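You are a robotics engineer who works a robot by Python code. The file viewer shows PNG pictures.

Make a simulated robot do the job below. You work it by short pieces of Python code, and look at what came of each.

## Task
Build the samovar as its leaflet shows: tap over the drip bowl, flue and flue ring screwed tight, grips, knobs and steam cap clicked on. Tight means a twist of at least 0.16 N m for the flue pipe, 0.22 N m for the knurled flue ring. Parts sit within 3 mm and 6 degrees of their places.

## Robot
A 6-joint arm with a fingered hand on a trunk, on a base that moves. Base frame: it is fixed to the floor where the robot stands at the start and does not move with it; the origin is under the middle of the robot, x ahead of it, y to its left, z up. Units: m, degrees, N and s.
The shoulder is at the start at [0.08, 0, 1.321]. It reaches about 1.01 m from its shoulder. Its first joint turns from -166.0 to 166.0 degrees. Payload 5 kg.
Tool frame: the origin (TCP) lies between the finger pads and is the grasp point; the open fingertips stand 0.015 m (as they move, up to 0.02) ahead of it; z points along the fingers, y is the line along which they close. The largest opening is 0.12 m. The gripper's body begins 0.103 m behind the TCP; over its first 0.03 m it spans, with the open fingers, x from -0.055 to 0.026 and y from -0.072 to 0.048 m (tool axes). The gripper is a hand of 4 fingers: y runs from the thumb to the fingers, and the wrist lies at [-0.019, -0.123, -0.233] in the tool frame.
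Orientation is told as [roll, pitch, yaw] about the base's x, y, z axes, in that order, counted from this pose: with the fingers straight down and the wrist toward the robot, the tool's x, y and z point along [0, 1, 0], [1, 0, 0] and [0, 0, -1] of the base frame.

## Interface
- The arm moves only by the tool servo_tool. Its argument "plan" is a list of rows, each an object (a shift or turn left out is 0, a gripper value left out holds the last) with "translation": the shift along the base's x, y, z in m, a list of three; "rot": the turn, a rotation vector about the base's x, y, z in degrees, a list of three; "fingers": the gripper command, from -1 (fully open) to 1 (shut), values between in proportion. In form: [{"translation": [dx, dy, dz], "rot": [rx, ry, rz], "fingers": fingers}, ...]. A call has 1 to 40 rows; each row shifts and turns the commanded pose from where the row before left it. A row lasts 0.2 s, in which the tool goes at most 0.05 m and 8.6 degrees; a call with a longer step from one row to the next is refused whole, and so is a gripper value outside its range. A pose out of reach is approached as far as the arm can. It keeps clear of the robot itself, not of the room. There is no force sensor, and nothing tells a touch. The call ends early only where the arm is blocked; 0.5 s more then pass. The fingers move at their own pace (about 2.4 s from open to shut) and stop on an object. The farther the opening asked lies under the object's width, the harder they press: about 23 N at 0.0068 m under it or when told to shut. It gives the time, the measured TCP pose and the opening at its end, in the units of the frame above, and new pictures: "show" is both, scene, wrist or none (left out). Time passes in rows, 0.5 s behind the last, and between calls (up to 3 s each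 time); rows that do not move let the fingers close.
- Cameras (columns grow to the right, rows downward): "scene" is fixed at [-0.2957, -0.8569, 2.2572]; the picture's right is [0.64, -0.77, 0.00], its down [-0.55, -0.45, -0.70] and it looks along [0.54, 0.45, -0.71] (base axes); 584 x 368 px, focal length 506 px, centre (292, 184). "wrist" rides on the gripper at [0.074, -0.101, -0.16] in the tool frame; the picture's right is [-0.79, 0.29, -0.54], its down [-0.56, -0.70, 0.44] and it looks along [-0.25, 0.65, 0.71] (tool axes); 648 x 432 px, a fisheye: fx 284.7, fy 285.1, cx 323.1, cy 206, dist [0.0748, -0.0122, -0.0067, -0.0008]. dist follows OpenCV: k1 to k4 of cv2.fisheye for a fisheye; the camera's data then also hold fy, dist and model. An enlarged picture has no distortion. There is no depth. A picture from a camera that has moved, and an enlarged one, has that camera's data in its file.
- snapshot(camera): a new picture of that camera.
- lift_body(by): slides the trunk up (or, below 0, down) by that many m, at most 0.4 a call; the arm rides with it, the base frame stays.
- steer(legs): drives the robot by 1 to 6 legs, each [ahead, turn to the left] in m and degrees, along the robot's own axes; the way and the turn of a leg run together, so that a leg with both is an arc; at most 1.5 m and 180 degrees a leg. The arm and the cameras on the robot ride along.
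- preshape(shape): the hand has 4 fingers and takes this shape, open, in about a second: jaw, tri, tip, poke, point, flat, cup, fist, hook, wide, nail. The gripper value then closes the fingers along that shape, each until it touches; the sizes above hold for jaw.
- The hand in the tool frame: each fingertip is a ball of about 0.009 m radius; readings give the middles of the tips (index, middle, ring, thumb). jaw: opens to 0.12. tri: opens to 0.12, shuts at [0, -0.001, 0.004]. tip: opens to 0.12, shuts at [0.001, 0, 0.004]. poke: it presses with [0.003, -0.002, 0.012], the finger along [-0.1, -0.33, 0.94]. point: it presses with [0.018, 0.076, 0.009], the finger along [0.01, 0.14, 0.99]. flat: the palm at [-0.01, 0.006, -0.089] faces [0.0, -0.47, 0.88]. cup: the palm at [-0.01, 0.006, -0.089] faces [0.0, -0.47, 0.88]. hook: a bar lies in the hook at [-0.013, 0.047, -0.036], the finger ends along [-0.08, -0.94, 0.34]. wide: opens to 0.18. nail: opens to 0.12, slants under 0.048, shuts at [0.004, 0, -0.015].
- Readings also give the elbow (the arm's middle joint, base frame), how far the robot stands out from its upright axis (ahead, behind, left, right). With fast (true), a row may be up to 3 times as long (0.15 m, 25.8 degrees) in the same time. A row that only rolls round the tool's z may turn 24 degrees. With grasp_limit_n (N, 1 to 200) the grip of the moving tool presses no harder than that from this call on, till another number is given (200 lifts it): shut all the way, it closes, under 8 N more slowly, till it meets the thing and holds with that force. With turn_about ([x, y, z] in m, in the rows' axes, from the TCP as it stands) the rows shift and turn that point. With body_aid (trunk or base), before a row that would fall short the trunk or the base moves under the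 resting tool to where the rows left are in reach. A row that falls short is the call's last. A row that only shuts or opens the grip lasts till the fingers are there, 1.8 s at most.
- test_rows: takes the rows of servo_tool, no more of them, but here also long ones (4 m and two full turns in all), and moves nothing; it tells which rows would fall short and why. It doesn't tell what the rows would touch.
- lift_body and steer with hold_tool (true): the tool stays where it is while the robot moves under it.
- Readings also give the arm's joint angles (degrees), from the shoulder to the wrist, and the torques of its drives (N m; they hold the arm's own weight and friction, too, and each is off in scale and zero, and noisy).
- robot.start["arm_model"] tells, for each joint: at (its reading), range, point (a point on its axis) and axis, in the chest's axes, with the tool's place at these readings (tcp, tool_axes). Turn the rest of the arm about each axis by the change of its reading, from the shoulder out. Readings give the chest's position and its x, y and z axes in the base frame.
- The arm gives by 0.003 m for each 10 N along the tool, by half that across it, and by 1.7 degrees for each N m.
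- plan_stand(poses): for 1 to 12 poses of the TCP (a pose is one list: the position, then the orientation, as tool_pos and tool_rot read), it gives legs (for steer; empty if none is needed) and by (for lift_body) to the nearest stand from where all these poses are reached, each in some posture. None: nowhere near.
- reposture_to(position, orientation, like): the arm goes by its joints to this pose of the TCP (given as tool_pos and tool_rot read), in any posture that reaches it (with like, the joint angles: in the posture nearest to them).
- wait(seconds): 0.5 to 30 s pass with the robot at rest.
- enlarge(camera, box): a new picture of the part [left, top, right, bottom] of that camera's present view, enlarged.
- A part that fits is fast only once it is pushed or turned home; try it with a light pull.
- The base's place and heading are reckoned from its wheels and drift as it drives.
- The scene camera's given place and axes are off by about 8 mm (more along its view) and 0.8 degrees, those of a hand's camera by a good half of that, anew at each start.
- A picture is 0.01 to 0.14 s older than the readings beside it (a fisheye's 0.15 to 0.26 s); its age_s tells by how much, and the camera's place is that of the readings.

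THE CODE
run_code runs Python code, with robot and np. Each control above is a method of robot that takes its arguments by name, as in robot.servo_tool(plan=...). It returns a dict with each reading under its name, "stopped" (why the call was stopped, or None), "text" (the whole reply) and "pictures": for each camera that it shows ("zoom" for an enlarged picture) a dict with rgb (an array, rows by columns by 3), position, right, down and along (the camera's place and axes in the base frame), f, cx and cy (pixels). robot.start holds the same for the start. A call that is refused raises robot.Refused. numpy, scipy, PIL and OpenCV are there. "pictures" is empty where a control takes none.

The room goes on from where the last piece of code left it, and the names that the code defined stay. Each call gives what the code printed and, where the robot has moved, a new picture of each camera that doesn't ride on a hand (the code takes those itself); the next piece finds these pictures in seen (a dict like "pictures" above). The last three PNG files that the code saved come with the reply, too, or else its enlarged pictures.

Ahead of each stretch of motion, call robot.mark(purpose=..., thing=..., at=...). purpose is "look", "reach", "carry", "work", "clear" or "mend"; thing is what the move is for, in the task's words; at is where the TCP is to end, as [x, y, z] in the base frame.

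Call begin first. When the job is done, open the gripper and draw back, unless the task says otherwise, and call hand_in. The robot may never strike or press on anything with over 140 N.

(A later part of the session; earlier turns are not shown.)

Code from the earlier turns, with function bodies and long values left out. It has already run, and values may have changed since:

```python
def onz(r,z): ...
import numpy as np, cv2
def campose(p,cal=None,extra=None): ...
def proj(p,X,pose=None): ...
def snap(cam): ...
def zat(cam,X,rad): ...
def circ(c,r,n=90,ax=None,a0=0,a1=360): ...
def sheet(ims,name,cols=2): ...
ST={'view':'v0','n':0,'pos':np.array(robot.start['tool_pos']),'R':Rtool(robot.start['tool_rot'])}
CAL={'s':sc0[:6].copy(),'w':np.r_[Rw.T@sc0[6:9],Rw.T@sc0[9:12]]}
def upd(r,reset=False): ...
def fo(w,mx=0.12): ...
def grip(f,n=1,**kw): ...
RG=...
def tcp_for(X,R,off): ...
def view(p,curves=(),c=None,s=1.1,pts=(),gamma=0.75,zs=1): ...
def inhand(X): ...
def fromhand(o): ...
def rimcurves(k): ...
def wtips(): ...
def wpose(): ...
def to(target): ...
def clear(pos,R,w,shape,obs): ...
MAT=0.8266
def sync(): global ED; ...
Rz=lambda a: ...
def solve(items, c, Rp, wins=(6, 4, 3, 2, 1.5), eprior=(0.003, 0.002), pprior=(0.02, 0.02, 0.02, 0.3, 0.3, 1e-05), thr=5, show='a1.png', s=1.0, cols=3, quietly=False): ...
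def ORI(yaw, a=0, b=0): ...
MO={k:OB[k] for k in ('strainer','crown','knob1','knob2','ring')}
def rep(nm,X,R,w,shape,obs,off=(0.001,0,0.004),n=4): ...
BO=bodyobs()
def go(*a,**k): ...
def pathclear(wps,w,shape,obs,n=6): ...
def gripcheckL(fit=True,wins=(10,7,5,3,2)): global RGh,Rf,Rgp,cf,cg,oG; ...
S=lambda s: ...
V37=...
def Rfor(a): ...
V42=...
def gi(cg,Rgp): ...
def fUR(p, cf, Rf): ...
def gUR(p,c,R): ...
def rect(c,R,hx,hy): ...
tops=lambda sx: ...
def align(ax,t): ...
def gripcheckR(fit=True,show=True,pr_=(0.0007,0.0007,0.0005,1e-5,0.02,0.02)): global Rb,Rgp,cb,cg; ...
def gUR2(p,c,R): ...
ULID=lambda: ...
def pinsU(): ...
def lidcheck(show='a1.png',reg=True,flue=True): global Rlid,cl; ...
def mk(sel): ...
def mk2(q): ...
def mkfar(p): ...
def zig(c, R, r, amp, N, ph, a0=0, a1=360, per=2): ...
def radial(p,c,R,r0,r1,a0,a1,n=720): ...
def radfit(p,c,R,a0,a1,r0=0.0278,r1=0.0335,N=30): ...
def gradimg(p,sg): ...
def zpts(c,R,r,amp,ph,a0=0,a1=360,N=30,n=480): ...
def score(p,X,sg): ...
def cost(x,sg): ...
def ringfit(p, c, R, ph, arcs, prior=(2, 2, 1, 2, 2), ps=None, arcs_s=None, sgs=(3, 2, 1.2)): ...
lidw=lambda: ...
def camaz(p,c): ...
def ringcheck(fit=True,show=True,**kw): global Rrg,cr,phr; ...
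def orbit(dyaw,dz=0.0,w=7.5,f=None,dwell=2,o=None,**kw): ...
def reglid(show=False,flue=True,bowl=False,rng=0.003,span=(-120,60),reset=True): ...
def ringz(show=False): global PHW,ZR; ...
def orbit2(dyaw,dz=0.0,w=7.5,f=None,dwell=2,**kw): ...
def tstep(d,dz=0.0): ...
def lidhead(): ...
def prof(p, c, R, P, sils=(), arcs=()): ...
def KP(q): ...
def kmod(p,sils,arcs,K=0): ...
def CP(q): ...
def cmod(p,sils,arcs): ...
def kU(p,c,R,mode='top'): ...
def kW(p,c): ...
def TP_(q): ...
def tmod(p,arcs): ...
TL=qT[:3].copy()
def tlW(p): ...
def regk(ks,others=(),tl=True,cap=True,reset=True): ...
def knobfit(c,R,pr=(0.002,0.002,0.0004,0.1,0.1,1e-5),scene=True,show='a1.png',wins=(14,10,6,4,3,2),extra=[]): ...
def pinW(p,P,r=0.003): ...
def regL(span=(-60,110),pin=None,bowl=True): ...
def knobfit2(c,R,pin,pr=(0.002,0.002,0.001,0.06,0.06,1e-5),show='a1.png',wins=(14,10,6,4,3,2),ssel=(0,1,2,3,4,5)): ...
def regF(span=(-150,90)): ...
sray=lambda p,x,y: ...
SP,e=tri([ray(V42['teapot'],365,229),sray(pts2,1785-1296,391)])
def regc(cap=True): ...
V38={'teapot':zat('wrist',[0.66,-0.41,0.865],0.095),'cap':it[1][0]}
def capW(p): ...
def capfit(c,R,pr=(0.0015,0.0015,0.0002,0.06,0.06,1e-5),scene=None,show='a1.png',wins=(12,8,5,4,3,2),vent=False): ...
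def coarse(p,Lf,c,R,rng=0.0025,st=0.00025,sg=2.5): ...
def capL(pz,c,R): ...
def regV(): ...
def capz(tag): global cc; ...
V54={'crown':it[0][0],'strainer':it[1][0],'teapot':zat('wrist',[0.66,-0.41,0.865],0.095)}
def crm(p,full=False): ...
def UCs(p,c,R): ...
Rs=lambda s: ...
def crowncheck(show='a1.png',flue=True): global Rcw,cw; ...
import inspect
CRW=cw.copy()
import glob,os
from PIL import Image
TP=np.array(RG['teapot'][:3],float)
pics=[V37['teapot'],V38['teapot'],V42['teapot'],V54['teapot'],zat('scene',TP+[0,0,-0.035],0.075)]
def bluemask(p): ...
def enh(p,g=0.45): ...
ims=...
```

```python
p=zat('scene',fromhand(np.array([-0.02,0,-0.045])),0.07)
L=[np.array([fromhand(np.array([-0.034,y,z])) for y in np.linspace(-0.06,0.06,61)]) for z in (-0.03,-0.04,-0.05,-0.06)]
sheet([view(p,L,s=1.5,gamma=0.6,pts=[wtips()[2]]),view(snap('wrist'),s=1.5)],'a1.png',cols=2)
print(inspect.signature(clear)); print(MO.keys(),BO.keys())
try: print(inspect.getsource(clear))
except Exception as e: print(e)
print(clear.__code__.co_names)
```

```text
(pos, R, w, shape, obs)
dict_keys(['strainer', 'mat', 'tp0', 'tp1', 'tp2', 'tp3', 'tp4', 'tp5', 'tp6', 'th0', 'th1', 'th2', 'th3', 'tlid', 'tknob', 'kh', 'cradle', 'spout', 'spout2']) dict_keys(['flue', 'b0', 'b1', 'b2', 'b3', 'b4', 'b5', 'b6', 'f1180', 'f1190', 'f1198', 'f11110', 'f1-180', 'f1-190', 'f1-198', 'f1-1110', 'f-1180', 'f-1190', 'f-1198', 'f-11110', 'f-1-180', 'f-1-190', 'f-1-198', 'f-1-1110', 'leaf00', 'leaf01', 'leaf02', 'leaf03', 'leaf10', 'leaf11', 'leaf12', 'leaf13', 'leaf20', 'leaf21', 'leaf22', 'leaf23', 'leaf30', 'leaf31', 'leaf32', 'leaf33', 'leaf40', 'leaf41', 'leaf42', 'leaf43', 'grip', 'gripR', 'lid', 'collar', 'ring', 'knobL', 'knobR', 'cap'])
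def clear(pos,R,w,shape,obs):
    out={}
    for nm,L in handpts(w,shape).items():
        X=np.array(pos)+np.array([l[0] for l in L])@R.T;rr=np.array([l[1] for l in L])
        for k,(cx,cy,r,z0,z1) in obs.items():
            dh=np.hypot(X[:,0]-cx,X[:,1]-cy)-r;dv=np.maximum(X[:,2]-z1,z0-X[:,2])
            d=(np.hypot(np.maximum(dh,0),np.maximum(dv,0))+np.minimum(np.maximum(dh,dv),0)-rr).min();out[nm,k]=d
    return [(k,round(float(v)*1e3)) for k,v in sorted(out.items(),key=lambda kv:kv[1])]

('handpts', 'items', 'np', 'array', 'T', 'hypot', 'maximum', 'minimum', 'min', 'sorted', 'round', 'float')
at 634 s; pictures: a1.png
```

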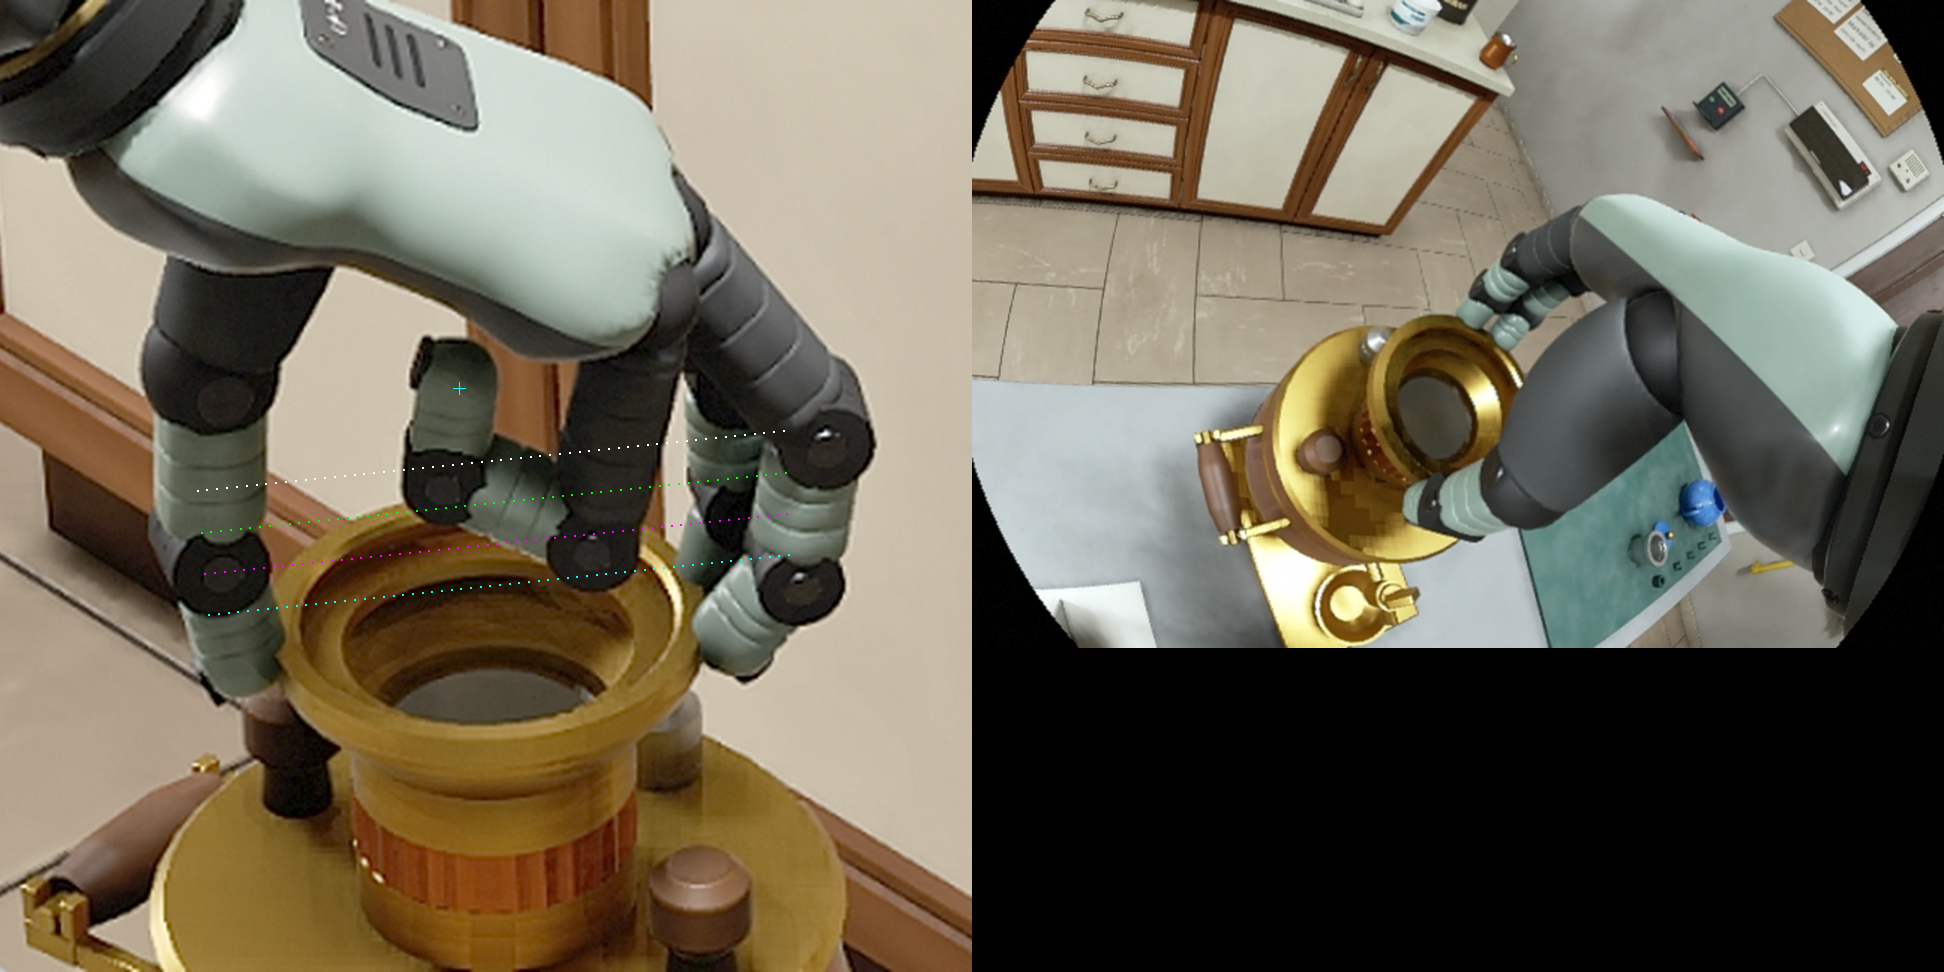

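```python
BO['crown']=(CRW[0],CRW[1],0.0465,1.125,1.1381);BO['crownf']=(CRW[0],CRW[1],0.036,1.0976,1.125)
Rt=ORI(-25,0,0)
for a_ in (0,1,2): print(a_,[round(float((ORI(-25,a_,0)@np.array(t))[2]),4) for t in ([0.008,0.058,0.005],[-0.014,0.058,0.005],[-0.036,0.05,0.0],[0,-0.058,0.003])])
OFFT=np.array([-0.006,-0.001,0.004])
XG=np.array([TP[0],TP[1],0.859])
PG=tcp_for(XG,Rt,OFFT);print(PG)
rep('grasp',XG,Rt,0.12,'jaw',MO,off=OFFT,n=8)
XS=np.array([CRW[0],CRW[1],1.1311+0.859-MAT])
rep('place',XS,ORI(-16,0,0),0.12,'jaw',BO,off=OFFT,n=4)
rep('place+',XS+[0,0,0.04],ORI(-16,0,0),0.12,'jaw',BO,off=OFFT,n=4)
EDm=np.array([0.0025,0.002,-0.0015])
WP=[(ST['cp']+[0,0,0.045],ST['cR']),(np.array([0.87,0.12,1.18]),ORI(-37,0,0)),(np.array([0.70,-0.30,1.03]),ORI(-27,0,0)),(PG-EDm+[0,0,0.085],Rt)]
pathclear(WP,0.106,'tri',{**BO,**MO})
```

```text
0 [-0.005, -0.005, 0.0, -0.003]
1 [-0.004, -0.004, 0.0009, -0.004]
2 [-0.003, -0.003, 0.0017, -0.005]
[ 0.6639 -0.4027  0.863 ]
grasp [ 0.664 -0.403  0.863] [ 84.  20.   0.  75.  22. -65. -38.] 0.0 [(('thumb', 'tp1'), 10), (('middle', 'tp1'), 12), (('thumb', 'tp2'), 13), (('index', 'tp1'), 13), (('middle', 'tp2'), 15), (('index', 'tp2'), 16), (('thumb', 'tp3'), 17), (('middle', 'tp3'), 17)]
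place [0.952 0.298 1.168] [   2.   45.    0.   86.  -23. -100.   29.] 0.0 [(('middle', 'crown'), 25), (('thumb', 'crown'), 25), (('index', 'crown'), 26), (('ring', 'crown'), 29)]
place+ [0.952 0.298 1.208] [   2.   48.    0.   87.  -23. -104.   27.] 0.0 [(('middle', 'crown'), 60), (('index', 'crown'), 60), (('thumb', 'crown'), 61), (('ring', 'crown'), 62)]
[0.948 0.288 1.182] (('thumb', 'crown'), 4) q6 -108 q4 78 err 0.0
[0.87 0.12 1.18] (('thumb', 'crown'), 32) q6 -115 q4 87 err 0.0
[ 0.7  -0.3   1.03] (('thumb', 'th3'), 139) q6 -112 q4 109 err 0.0
[ 0.661 -0.405  0.949] (('middle', 'tp6'), 43) q6 -88 q4 87 err 0.0
at 634 s; pictures: none, as the robot has not moved
```

```python
Rt=ORI(-25,1,0);PG=tcp_for(XG,Rt,OFFT)
robot.mark(purpose='clear',thing='crown',at=[0.948,0.288,1.186])
r=grip(fo(0.106))
up=ST['cp']+[0,0,0.047]
r=go((up,ST['cR'],None,0.03),dwell=0)
robot.mark(purpose='reach',thing='teapot',at=[float(x) for x in PG])
r=go((np.array([0.87,0.12,1.18]),ORI(-37,0,0),-1),(np.array([0.70,-0.30,1.03]),ORI(-27,1,0),-1),(PG-EDm+[0,0,0.085],Rt,-1),v=0.045,dwell=1)
upd(robot.preshape(shape='jaw'))
CAL[ST['view']]=np.r_[0.002,0.002,-0.003,0,0,0]
pz=zat('scene',CRW+[0,0,-0.025],0.07)
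sheet([view(snap('wrist'),s=1.4),view(pz,[CRW+u for u in UCs(pz,CRW,np.eye(3))],s=1.3)],'a1.png')
```

```text
[v1161] t=634.9 pos [0.9489, 0.2864, 1.1409] rot [0.7, -1.0, -42.4] open 0.1057 | dev mm [ 1.2 -1.3  3.7] deg [-0.4 -0.  -0.4] | q [-1.8, 45.9, 0.0, 77.2, -36.0, -103.7, 54.1] tq [-0.35, 25.42, -0.64, 10.37, -1.02, 1.13, 0.0]  
[v1162] t=636.1 pos [0.949, 0.2866, 1.187] rot [0.7, -1.0, -42.4] open 0.1054 | dev mm [ 1.3 -1.1  2.8] deg [-0.4 -0.  -0.4] | q [-1.7, 49.4, 0.0, 79.1, -36.8, -108.0, 50.8] tq [-0.2, 26.31, -1.27, 10.05, -1.05, 1.18, -0.02]  
[v1163] t=640.5 pos [0.6601, -0.4061, 0.9513] rot [0.1, -1.1, -25.5] open 0.1128 | dev mm [-1.2 -1.5  1.8] deg [ 0.  -0.1 -0.5] | q [84.8, 21.0, 0.0, 88.4, 21.2, -77.5, -33.3] tq [-0.07, 18.73, -0.53, 11.6, 0.98, 1.3, 0.07]  
[v1164] t=641.8 pos [0.6605, -0.4059, 0.9513] rot [0.1, -1.2, -24.9] open 0.1132 | dev mm [-0.8 -1.3  1.8] deg [ 0.  -0.2  0.1] | q [84.8, 21.0, 0.0, 88.3, 21.4, -77.5, -33.8] tq [-0.54, 19.01, -1.28, 11.49, 1.0, 1.45, -0.05]
at 643 s; pictures: scene, a1.png
```

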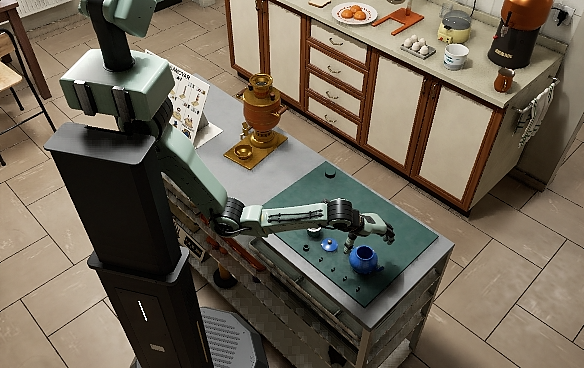

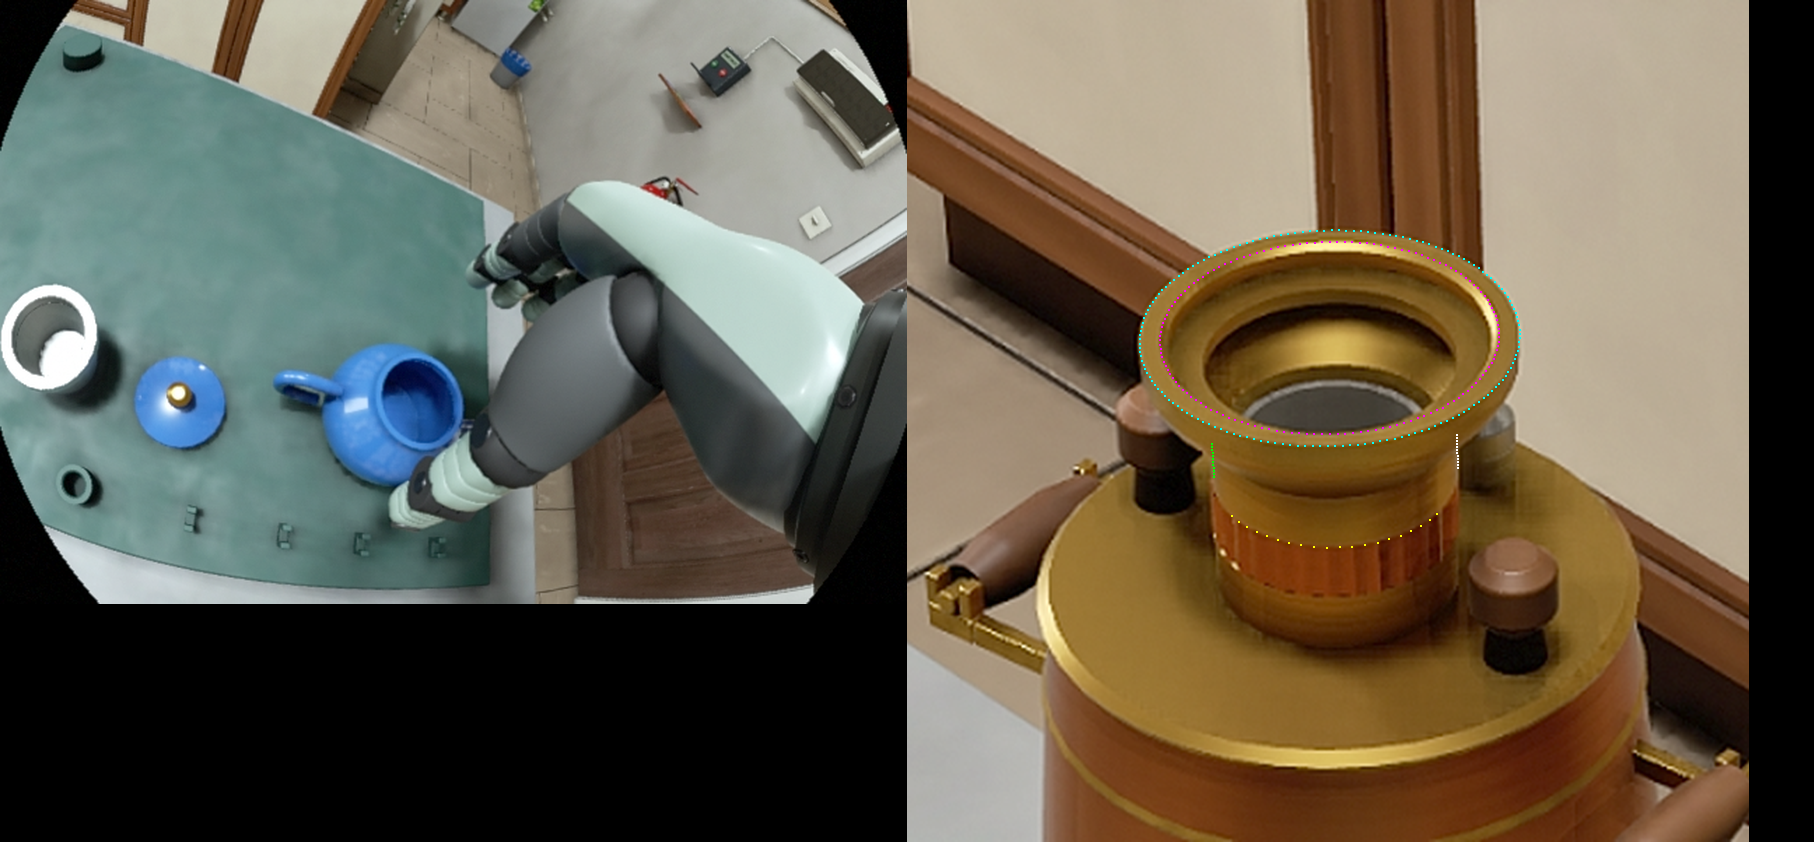

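```python
it=regk([],others=('teapot','strainer'),tl=True,cap=False);sync()
print([inhand(t).round(4) for t in wtips()]);print('teapot in hand',inhand(TP))
VT1={'teapot':zat('wrist',TP+[0,0,-0.03],0.1),'strainer':zat('wrist',np.array(RG['strainer'][:3])+[0,0,-0.02],0.055),'tlid':zat('wrist',TL+[0,0,-0.015],0.04)}
sheet([view(p,c,s=0.9) for p,c in it]+[view(VT1[k],s=0.9) for k in VT1],'a1.png',cols=3)
```

```text
view v1164 mm [ 2.   1.8 -1.8] deg [-0.01 -0.04 -0.03] +- [0.1 0.1 0.1] [12, 5, 24, 2, 14, 8, 11, 6, 2, 114, 118, 107, 116]
ED [ 1.4  1.2 -1.1]
[array([0.0079, 0.0685, 0.0042]), array([-0.0143,  0.0685,  0.005 ]), array([-0.0372,  0.0574,  0.0026]), array([-0.0004, -0.0696,  0.0018])]
teapot in hand [-0.0049 -0.0013  0.0467]
at 650 s; pictures: a1.png
```

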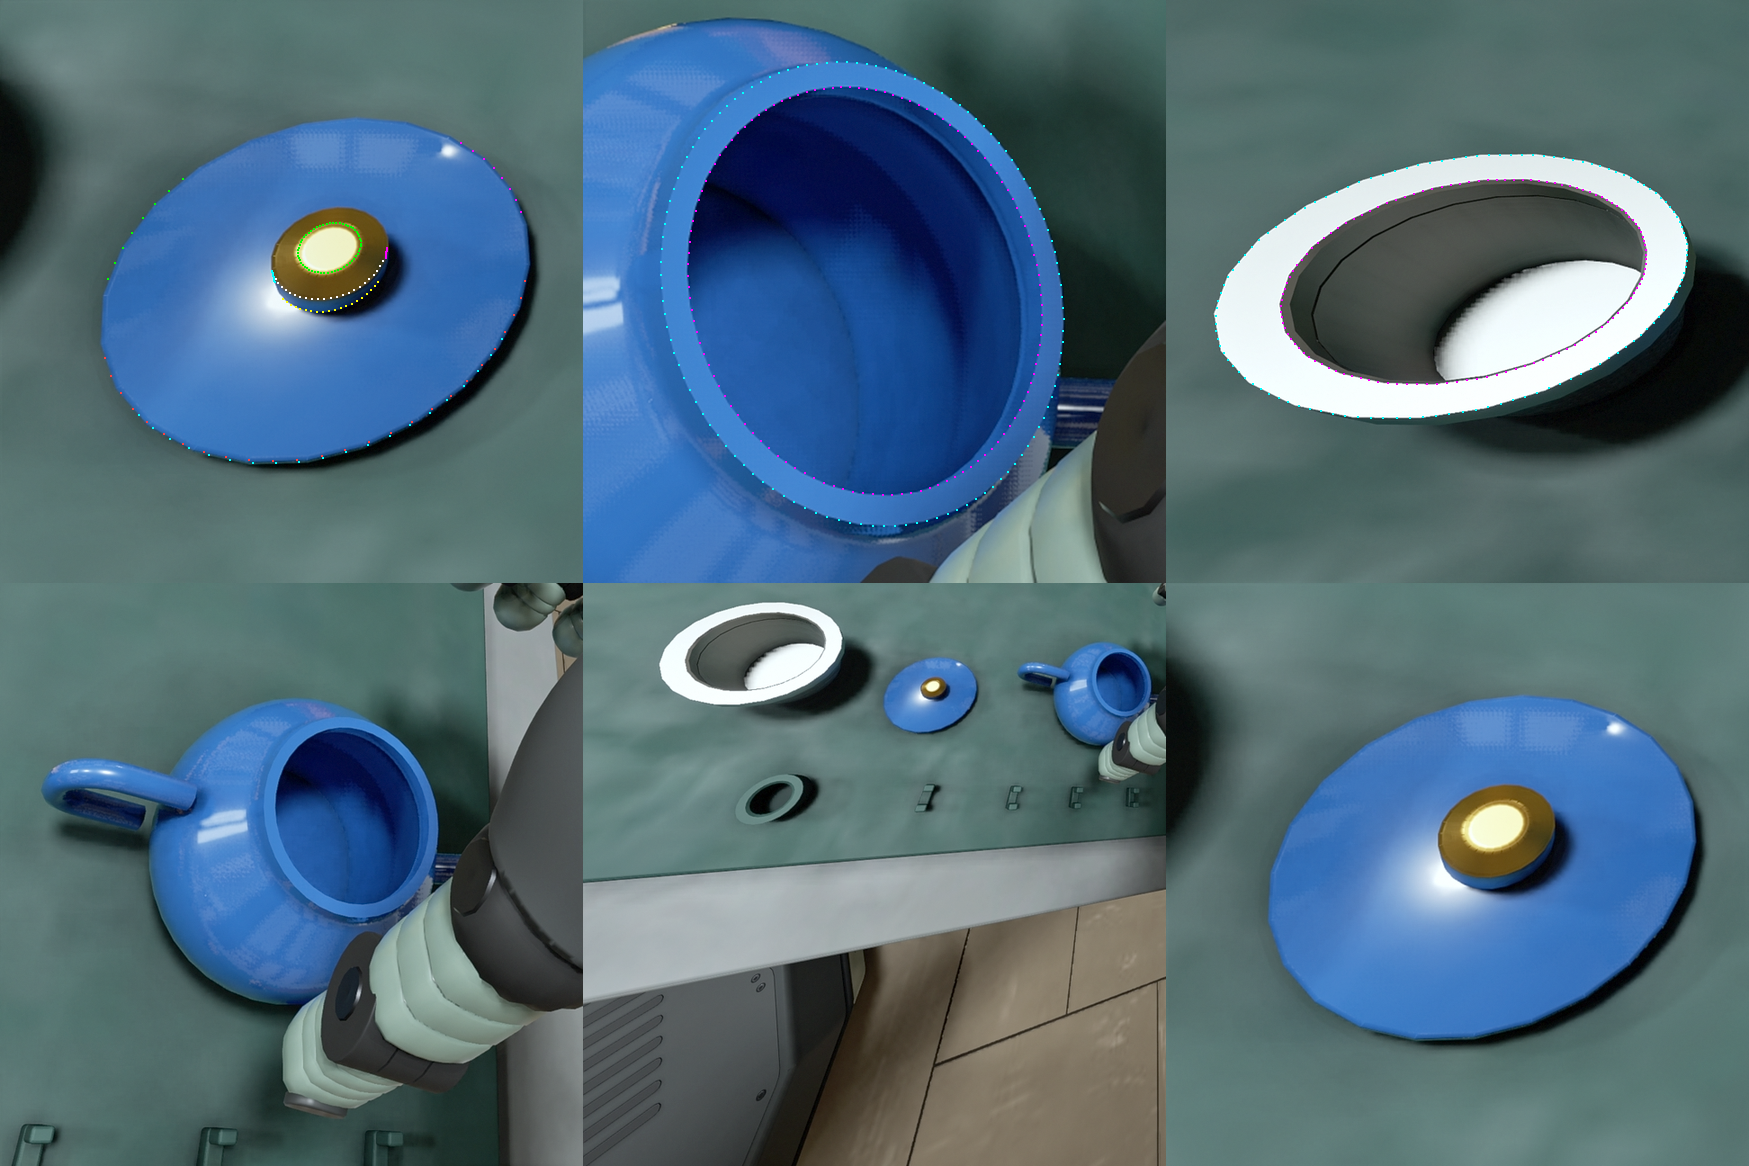

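```python
Pg=to(PG);print(Pg-ST['cp'])
r=go((Pg+[0,0,0.03],Rt,None),(Pg,Rt,None,0.015),dwell=3)
CAL[ST['view']]=np.r_[0.002,0.0018,-0.002,0,0,0]
it=regk([],others=('teapot',),tl=True,cap=False,reset=False);sync()
print([inhand(t).round(4) for t in wtips()]);print('teapot belly in hand',inhand(XG))
print('gaps',[round((np.hypot(*(t-XG)[:2])-0.0485-0.009)*1e3,1) for t in wtips()],[round(t[2],4) for t in wtips()])
sheet([view(p,c,s=0.9) for p,c in it]+[view(zat('scene',TP+[0,0,-0.02],0.09),s=1.0),view(snap('wrist'),s=1.0)],'a1.png',cols=3)
```

```text
[ 0.0011  0.0008 -0.0855]
[v1165] t=653.8 pos [0.6631, -0.4039, 0.8674] rot [0.1, -1.2, -24.9] open 0.1131 | dev mm [ 0.7 -0.1  3.4] deg [ 0.  -0.2  0.1] | q [84.6, 19.7, 0.0, 76.2, 23.1, -65.0, -39.0] tq [-0.64, 17.9, -0.92, 11.38, 1.15, 1.25, -0.03]  
view v1165 mm [ 1.4  1.7 -2.6] deg [ 0.   -0.   -0.07] +- [0.1 0.1 0.2] [12, 0, 27, 22, 9, 21, 16, 6, 6, 61, 60]
ED [1.8 1.2 0.5]
[array([0.0079, 0.0685, 0.0042]), array([-0.0143,  0.0685,  0.005 ]), array([-0.0363,  0.0701,  0.0002]), array([-0.0002, -0.0695,  0.0012])]
teapot belly in hand [-0.0061 -0.0014  0.0055]
gaps [np.float64(13.7), np.float64(12.8), np.float64(20.0), np.float64(11.0)] [np.float64(0.8618), np.float64(0.861), np.float64(0.8658), np.float64(0.8618)]
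at 658 s; pictures: scene, a1.png
```

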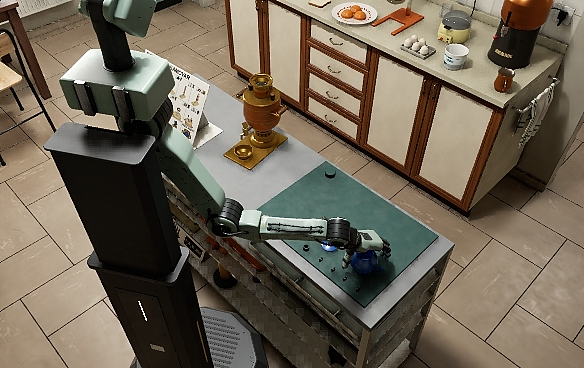

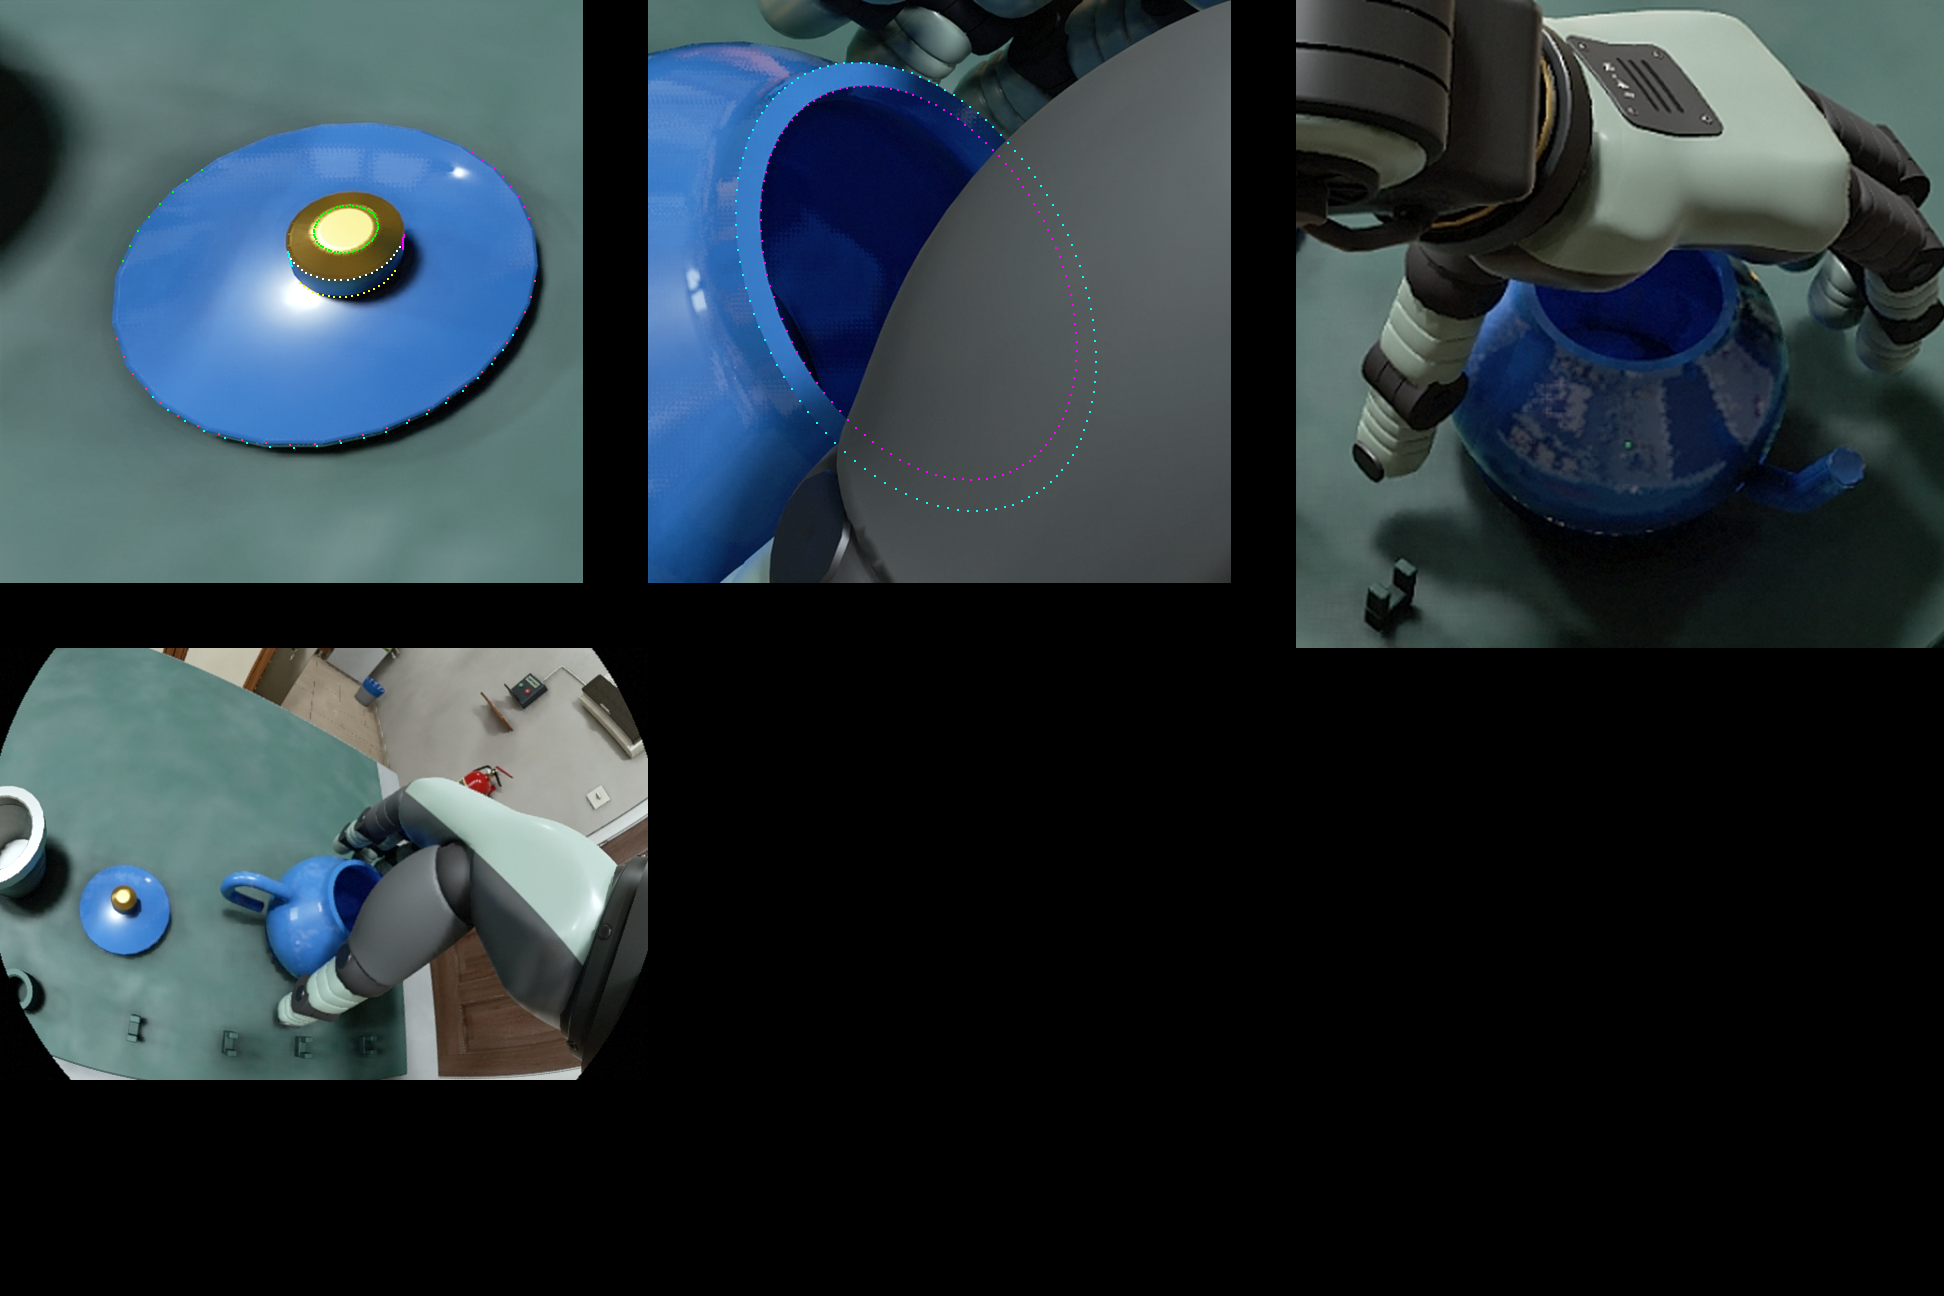

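```python
VT2={'teapot':zat('wrist',TP+[0,0.02,-0.03],0.085)}
d=Rt@np.array([0,-0.0008,0])+[0,0,-0.0032]
r=go((ST['cp']+d,Rt,fo(0.104),0.01),dwell=1)
r=grip(1,grasp_limit_n=7)
r=grip(1,n=2,grasp_limit_n=16)
CAL[ST['view']]=np.r_[0.0014,0.0017,-0.0026,0,0,0]
it=regk([],others=(),tl=True,cap=False,reset=False);sync()
print([inhand(t).round(4) for t in wtips()])
print('gaps',[round((np.hypot(*(t-XG)[:2])-0.0485-0.009)*1e3,1) for t in wtips()],[round(t[2],4) for t in wtips()])
p=zat('wrist',TP+[0,0.02,-0.03],0.085)
sheet([view(p,rimcurves('teapot')+[circ([TP[0],TP[1],0.860],0.0485,90)],s=1.0),view(zat('scene',TP+[0,0,-0.02],0.09),rimcurves('teapot'),pts=[SP],s=1.0),view(VT2['teapot'],rimcurves('teapot'),s=1.0)],'a1.png',cols=3)
```

```text
[v1166] t=663.1 pos [0.6623, -0.4034, 0.8632] rot [0.1, -1.2, -24.9] open 0.109 | dev mm [0.6 0.1 2.4] deg [ 0.  -0.2  0.1] | q [84.5, 19.6, 0.0, 75.7, 23.2, -64.4, -39.2] tq [-0.97, 17.2, -1.78, 11.47, 1.11, 1.23, -0.15]  
[v1167] t=663.8 pos [0.6625, -0.4035, 0.8632] rot [0.2, -1.2, -24.9] open 0.1056 | dev mm [0.8 0.  2.4] deg [ 0.1 -0.3  0.1] | q [84.5, 19.6, 0.0, 75.6, 23.2, -64.4, -39.2] tq [-0.28, 17.43, -1.43, 11.5, 0.86, 1.23, -0.05]  
[v1168] t=664.5 pos [0.6621, -0.4034, 0.863] rot [0.2, -1.2, -24.9] open 0.1037 | dev mm [0.4 0.1 2.2] deg [ 0.1 -0.3  0.1] | q [84.6, 19.6, 0.0, 75.7, 23.2, -64.3, -39.3] tq [-1.87, 18.63, -1.17, 12.73, 1.24, 1.28, -0.01]  
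view v1168 mm [ 2.2  2.4 -2.6] deg [-0.01  0.01 -0.01] +- [0.3 0.1 0.5] [4, 10, 19, 19, 15, 22, 14, 8, 6]
ED [ 2.9  2.1 -1.3]
[array([0.0077, 0.0577, 0.0062]), array([-0.0137,  0.0579,  0.005 ]), array([-0.0345,  0.0546, -0.0008]), array([ 0.0011, -0.0543,  0.006 ])]
gaps [np.float64(3.4), np.float64(2.0), np.float64(4.5), np.float64(-3.8)] [np.float64(0.8546), np.float64(0.8558), np.float64(0.8615), np.float64(0.8523)]
at 665 s; pictures: scene, a1.png
```

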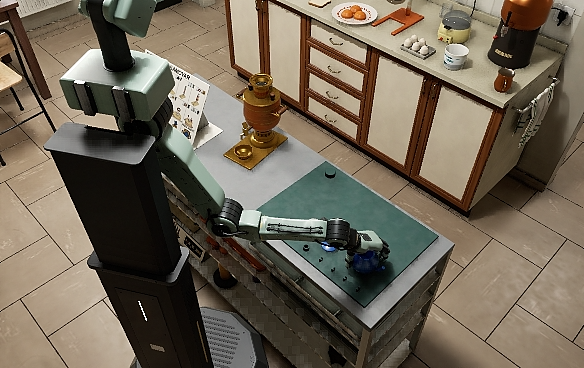

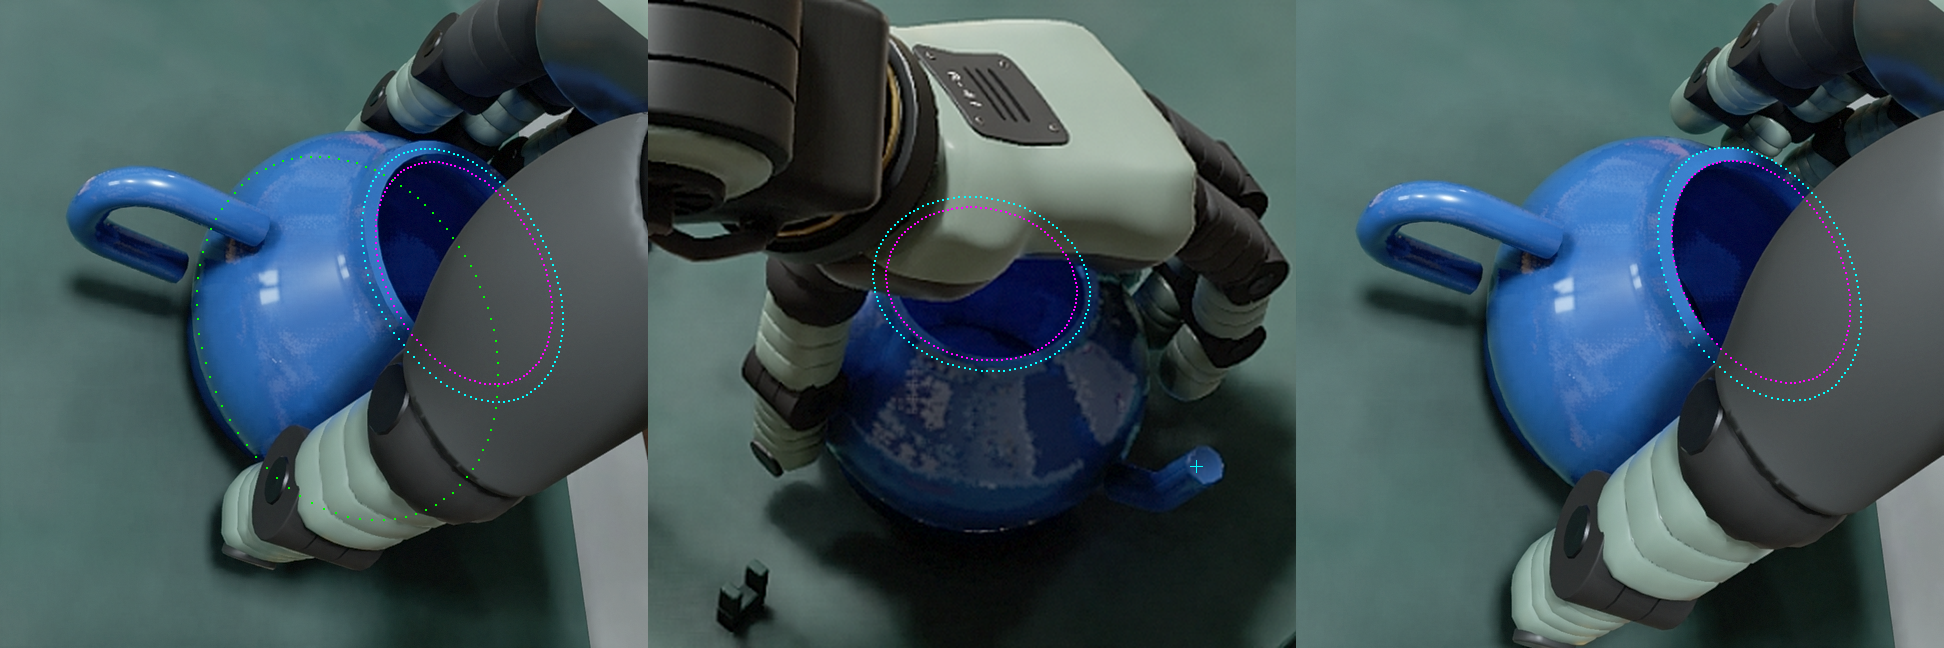

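```python
ZT=0.9018
PB=[(0,0.0301),(0,0.0265)]+[(z-ZT,r_) for z,r_ in [(0.844,0.0440),(0.848,0.0458),(0.852,0.0472),(0.856,0.0481),(0.860,0.0486),(0.864,0.0486),(0.868,0.0482),(0.872,0.0474),(0.876,0.046),(0.880,0.044),(0.884,0.0413),(0.888,0.038)]]+[(MAT+0.0015-ZT,0.0376),(MAT+0.006-ZT,0.0376)]
def belly(p,c,R):
    cam=R.T@(campose(p)[1]-c);a=np.arctan2(cam[1],cam[0]);D=np.hypot(cam[0],cam[1])
    zz=np.array([q[0] for q in PB[2:14]]);rr=np.array([q[1] for q in PB[2:14]]);co=np.polyfit(zz,rr,4)
    L=[]
    for sg in (1,-1):
        pts=[]
        for z in np.linspace(zz[0],zz[-1],120):
            r_=np.polyval(co,z);dr=np.polyval(np.polyder(co),z)
            cs=(r_+dr*(cam[2]-z))/D
            if abs(cs)<1: t=a+sg*np.arccos(cs);pts.append([r_*np.cos(t),r_*np.sin(t),z])
        pts=np.array(pts);s_=np.r_[0,np.cumsum(np.linalg.norm(np.diff(pts,axis=0),axis=1))];u=np.linspace(0,s_[-1],40)
        L.append(np.c_[[np.interp(u,s_,pts[:,k]) for k in range(3)]].T)
    return L
def UT(p,c,R,foot=False):
    L=[circ([0,0,0],0.0301,80),circ([0,0,0],0.0265,80)]+belly(p,c,R)
    if foot: L+=prof(p,c,R,PB,[],[(14,-60,60)])
    return L
ims=[view(p,[TP+u for u in UT(p,TP,np.eye(3),True)],s=0.75,gamma=0.5) for p in (V37['teapot'],V38['teapot'],VT1['teapot'],VT2['teapot'])]
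sheet(ims,'a2.png',cols=4)
pz=zat('wrist',TP+[0,0,-0.025],0.06);pzs=zat('scene',TP+[0,0,-0.03],0.09)
pl=zat('wrist',TL+[0,0,-0.015],0.04)
tw,Rtw=solve([(pz,UT(pz,TP,np.eye(3)),[]),(pzs,UT(pzs,TP,np.eye(3)),[]),(pl,[],tlW(pl))],TP+[0.002,0,0],np.eye(3),wins=(10,6,4,3,2),eprior=(0.001,0.002),pprior=(0.003,0.003,0.0003,0.004,0.004,1e-5),thr=3,show='a1.png',s=1.0)
print(tw-TP,np.degrees(Rtw[:2,2]),inhand(tw))
```

```text
c [ 0.6632 -0.4092  0.9015] tilt [-0.13 -0.19] hd 0.0 +- [0.1 0.1 0.1] [0.07 0.09 0.  ] | e [ 1.8  2.4 -2.1] [-0.13  0.08 -0.16] [37, 38, 13, 27, 56, 56, 34, 23, 12, 12, 50, 22, 20, 26, 19, 8, 8]
[ 0.0027 -0.0015 -0.0003] [-0.1882  0.129 ] [-0.0075  0.0032 -0.0414]
at 665 s; pictures: a2.png, a1.png
```

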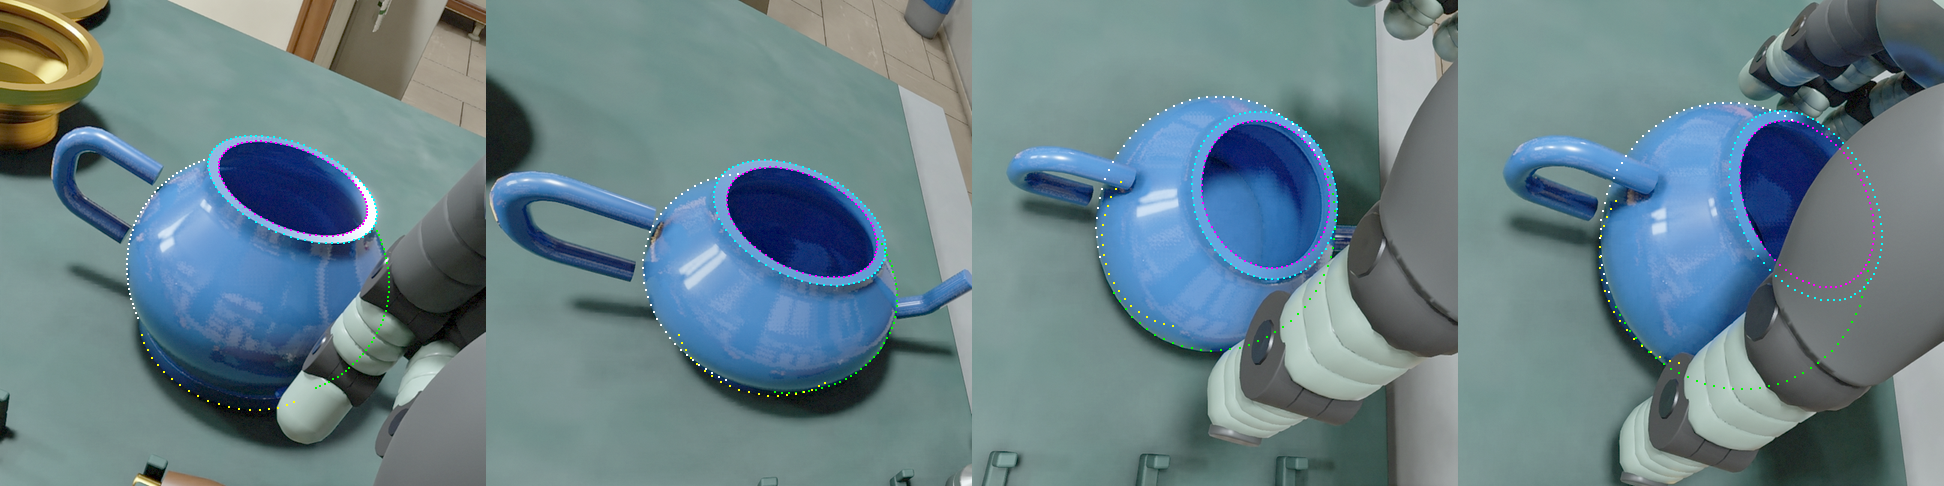

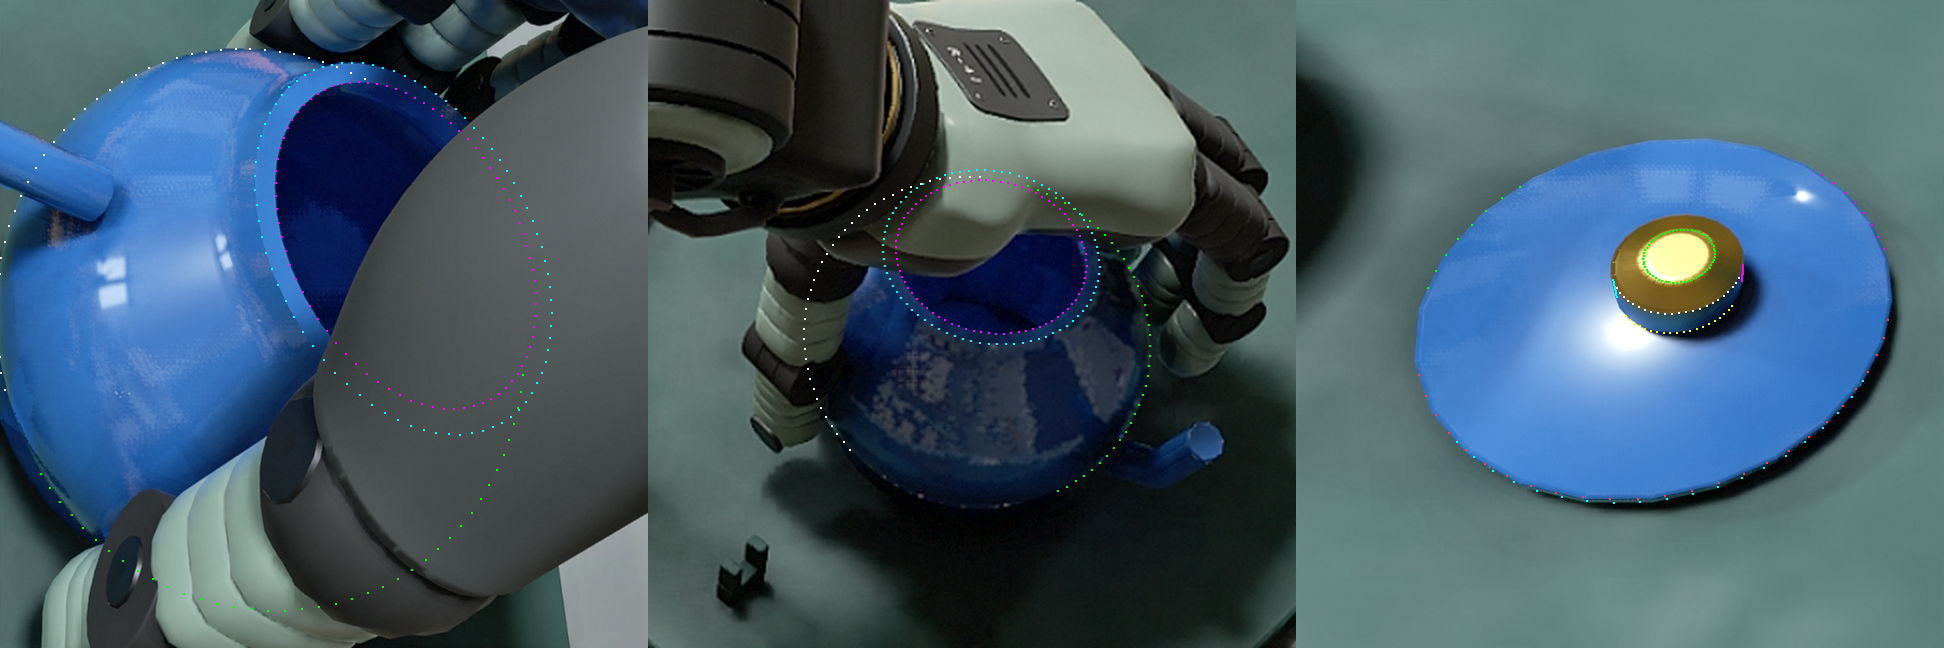

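```python
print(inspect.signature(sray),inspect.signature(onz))
def spoutdir(p,x,y,c,R):
    o,d=sray(p,x,y);n=R[:,2];X0=c+n*(SP[2]-ZT);t=((X0-o)@n)/(d@n);X=o+t*d;v=X-c
    return np.degrees(np.arctan2(v[1],v[0]))+90,np.hypot(*(R.T@v)[:2])
try: print(spoutdir(pzs,1205-648,440,tw,Rtw))
except Exception as e: print('err',e,sray(pzs,557,440))
```

```text
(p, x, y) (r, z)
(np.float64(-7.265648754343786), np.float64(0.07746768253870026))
at 665 s; pictures: none, as the robot has not moved
```

```python
Rtw=Rtw@Rz(-7.3);oT=inhand(tw);RTh=wpose()[1].T@Rtw
robot.mark(purpose='carry',thing='teapot',at=[0.952,0.298,1.168])
r=go((ST['cp']+[0,0,0.02],Rt,None,0.012),dwell=3)
def potcheck_mat():
    global tw,Rtw
    CAL[ST['view']]=np.r_[0.0018,0.0022,-0.0023,0,0,0]
    regk([],others=(),tl=True,cap=False,reset=False)
    tw=fromhand(oT);Rtw=wpose()[1]@RTh
    pz=zat('wrist',tw+[0,0,-0.025],0.07);pzs=zat('scene',tw+[0,0,-0.03],0.09);pl=zat('wrist',TL+[0,0,-0.015],0.04)
    tw,Rtw=solve([(pz,UT(pz,tw,Rtw),[]),(pzs,UT(pzs,tw,Rtw),[]),(pl,[],tlW(pl))],tw,Rtw,wins=(10,6,4,3,2),eprior=(0.001,0.002),pprior=(0.003,0.003,0.003,0.03,0.03,1e-5),thr=3,show='a1.png',s=1.0)
    print('tilt',np.degrees(Rtw[:2,2]),'in hand',inhand(tw),'was',oT);return pzs
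pzs=potcheck_mat();print([inhand(t).round(4) for t in wtips()])
```

```text
[v1169] t=666.3 pos [0.6628, -0.4027, 0.8831] rot [0.1, -1.2, -24.9] open 0.1016 | dev mm [1.1 0.8 2.3] deg [ 0.  -0.2  0.1] | q [84.6, 19.6, 0.0, 78.9, 22.6, -67.4, -37.8] tq [-0.63, 20.65, -1.13, 12.28, 1.34, 1.53, 0.02]  
view v1169 mm [ 2.   2.1 -3.7] deg [-0.01  0.03 -0.01] +- [0.3 0.1 0.6] [12, 1, 10, 22, 10, 22, 15, 6, 6]
c [ 0.6629 -0.4102  0.9214] tilt [1.02 0.09] hd -7.29 +- [0.1 0.1 0.2] [0.08 0.1  0.  ] | e [ 2.1  2.1 -3.4] [-0.12  0.21 -0.02] [38, 37, 7, 34, 50, 57, 33, 18, 12, 12, 50, 22, 20, 26, 18, 8, 8]
tilt [ 0.0886 -1.0195] in hand [-0.0081  0.0033 -0.0418] was [-0.0075  0.0032 -0.0414]
[array([0.0077, 0.0577, 0.0062]), array([-0.0137,  0.0579,  0.005 ]), array([-0.0344,  0.0544, -0.0003]), array([-0.0001, -0.0542,  0.0051])]
at 666 s; pictures: scene, a1.png
```

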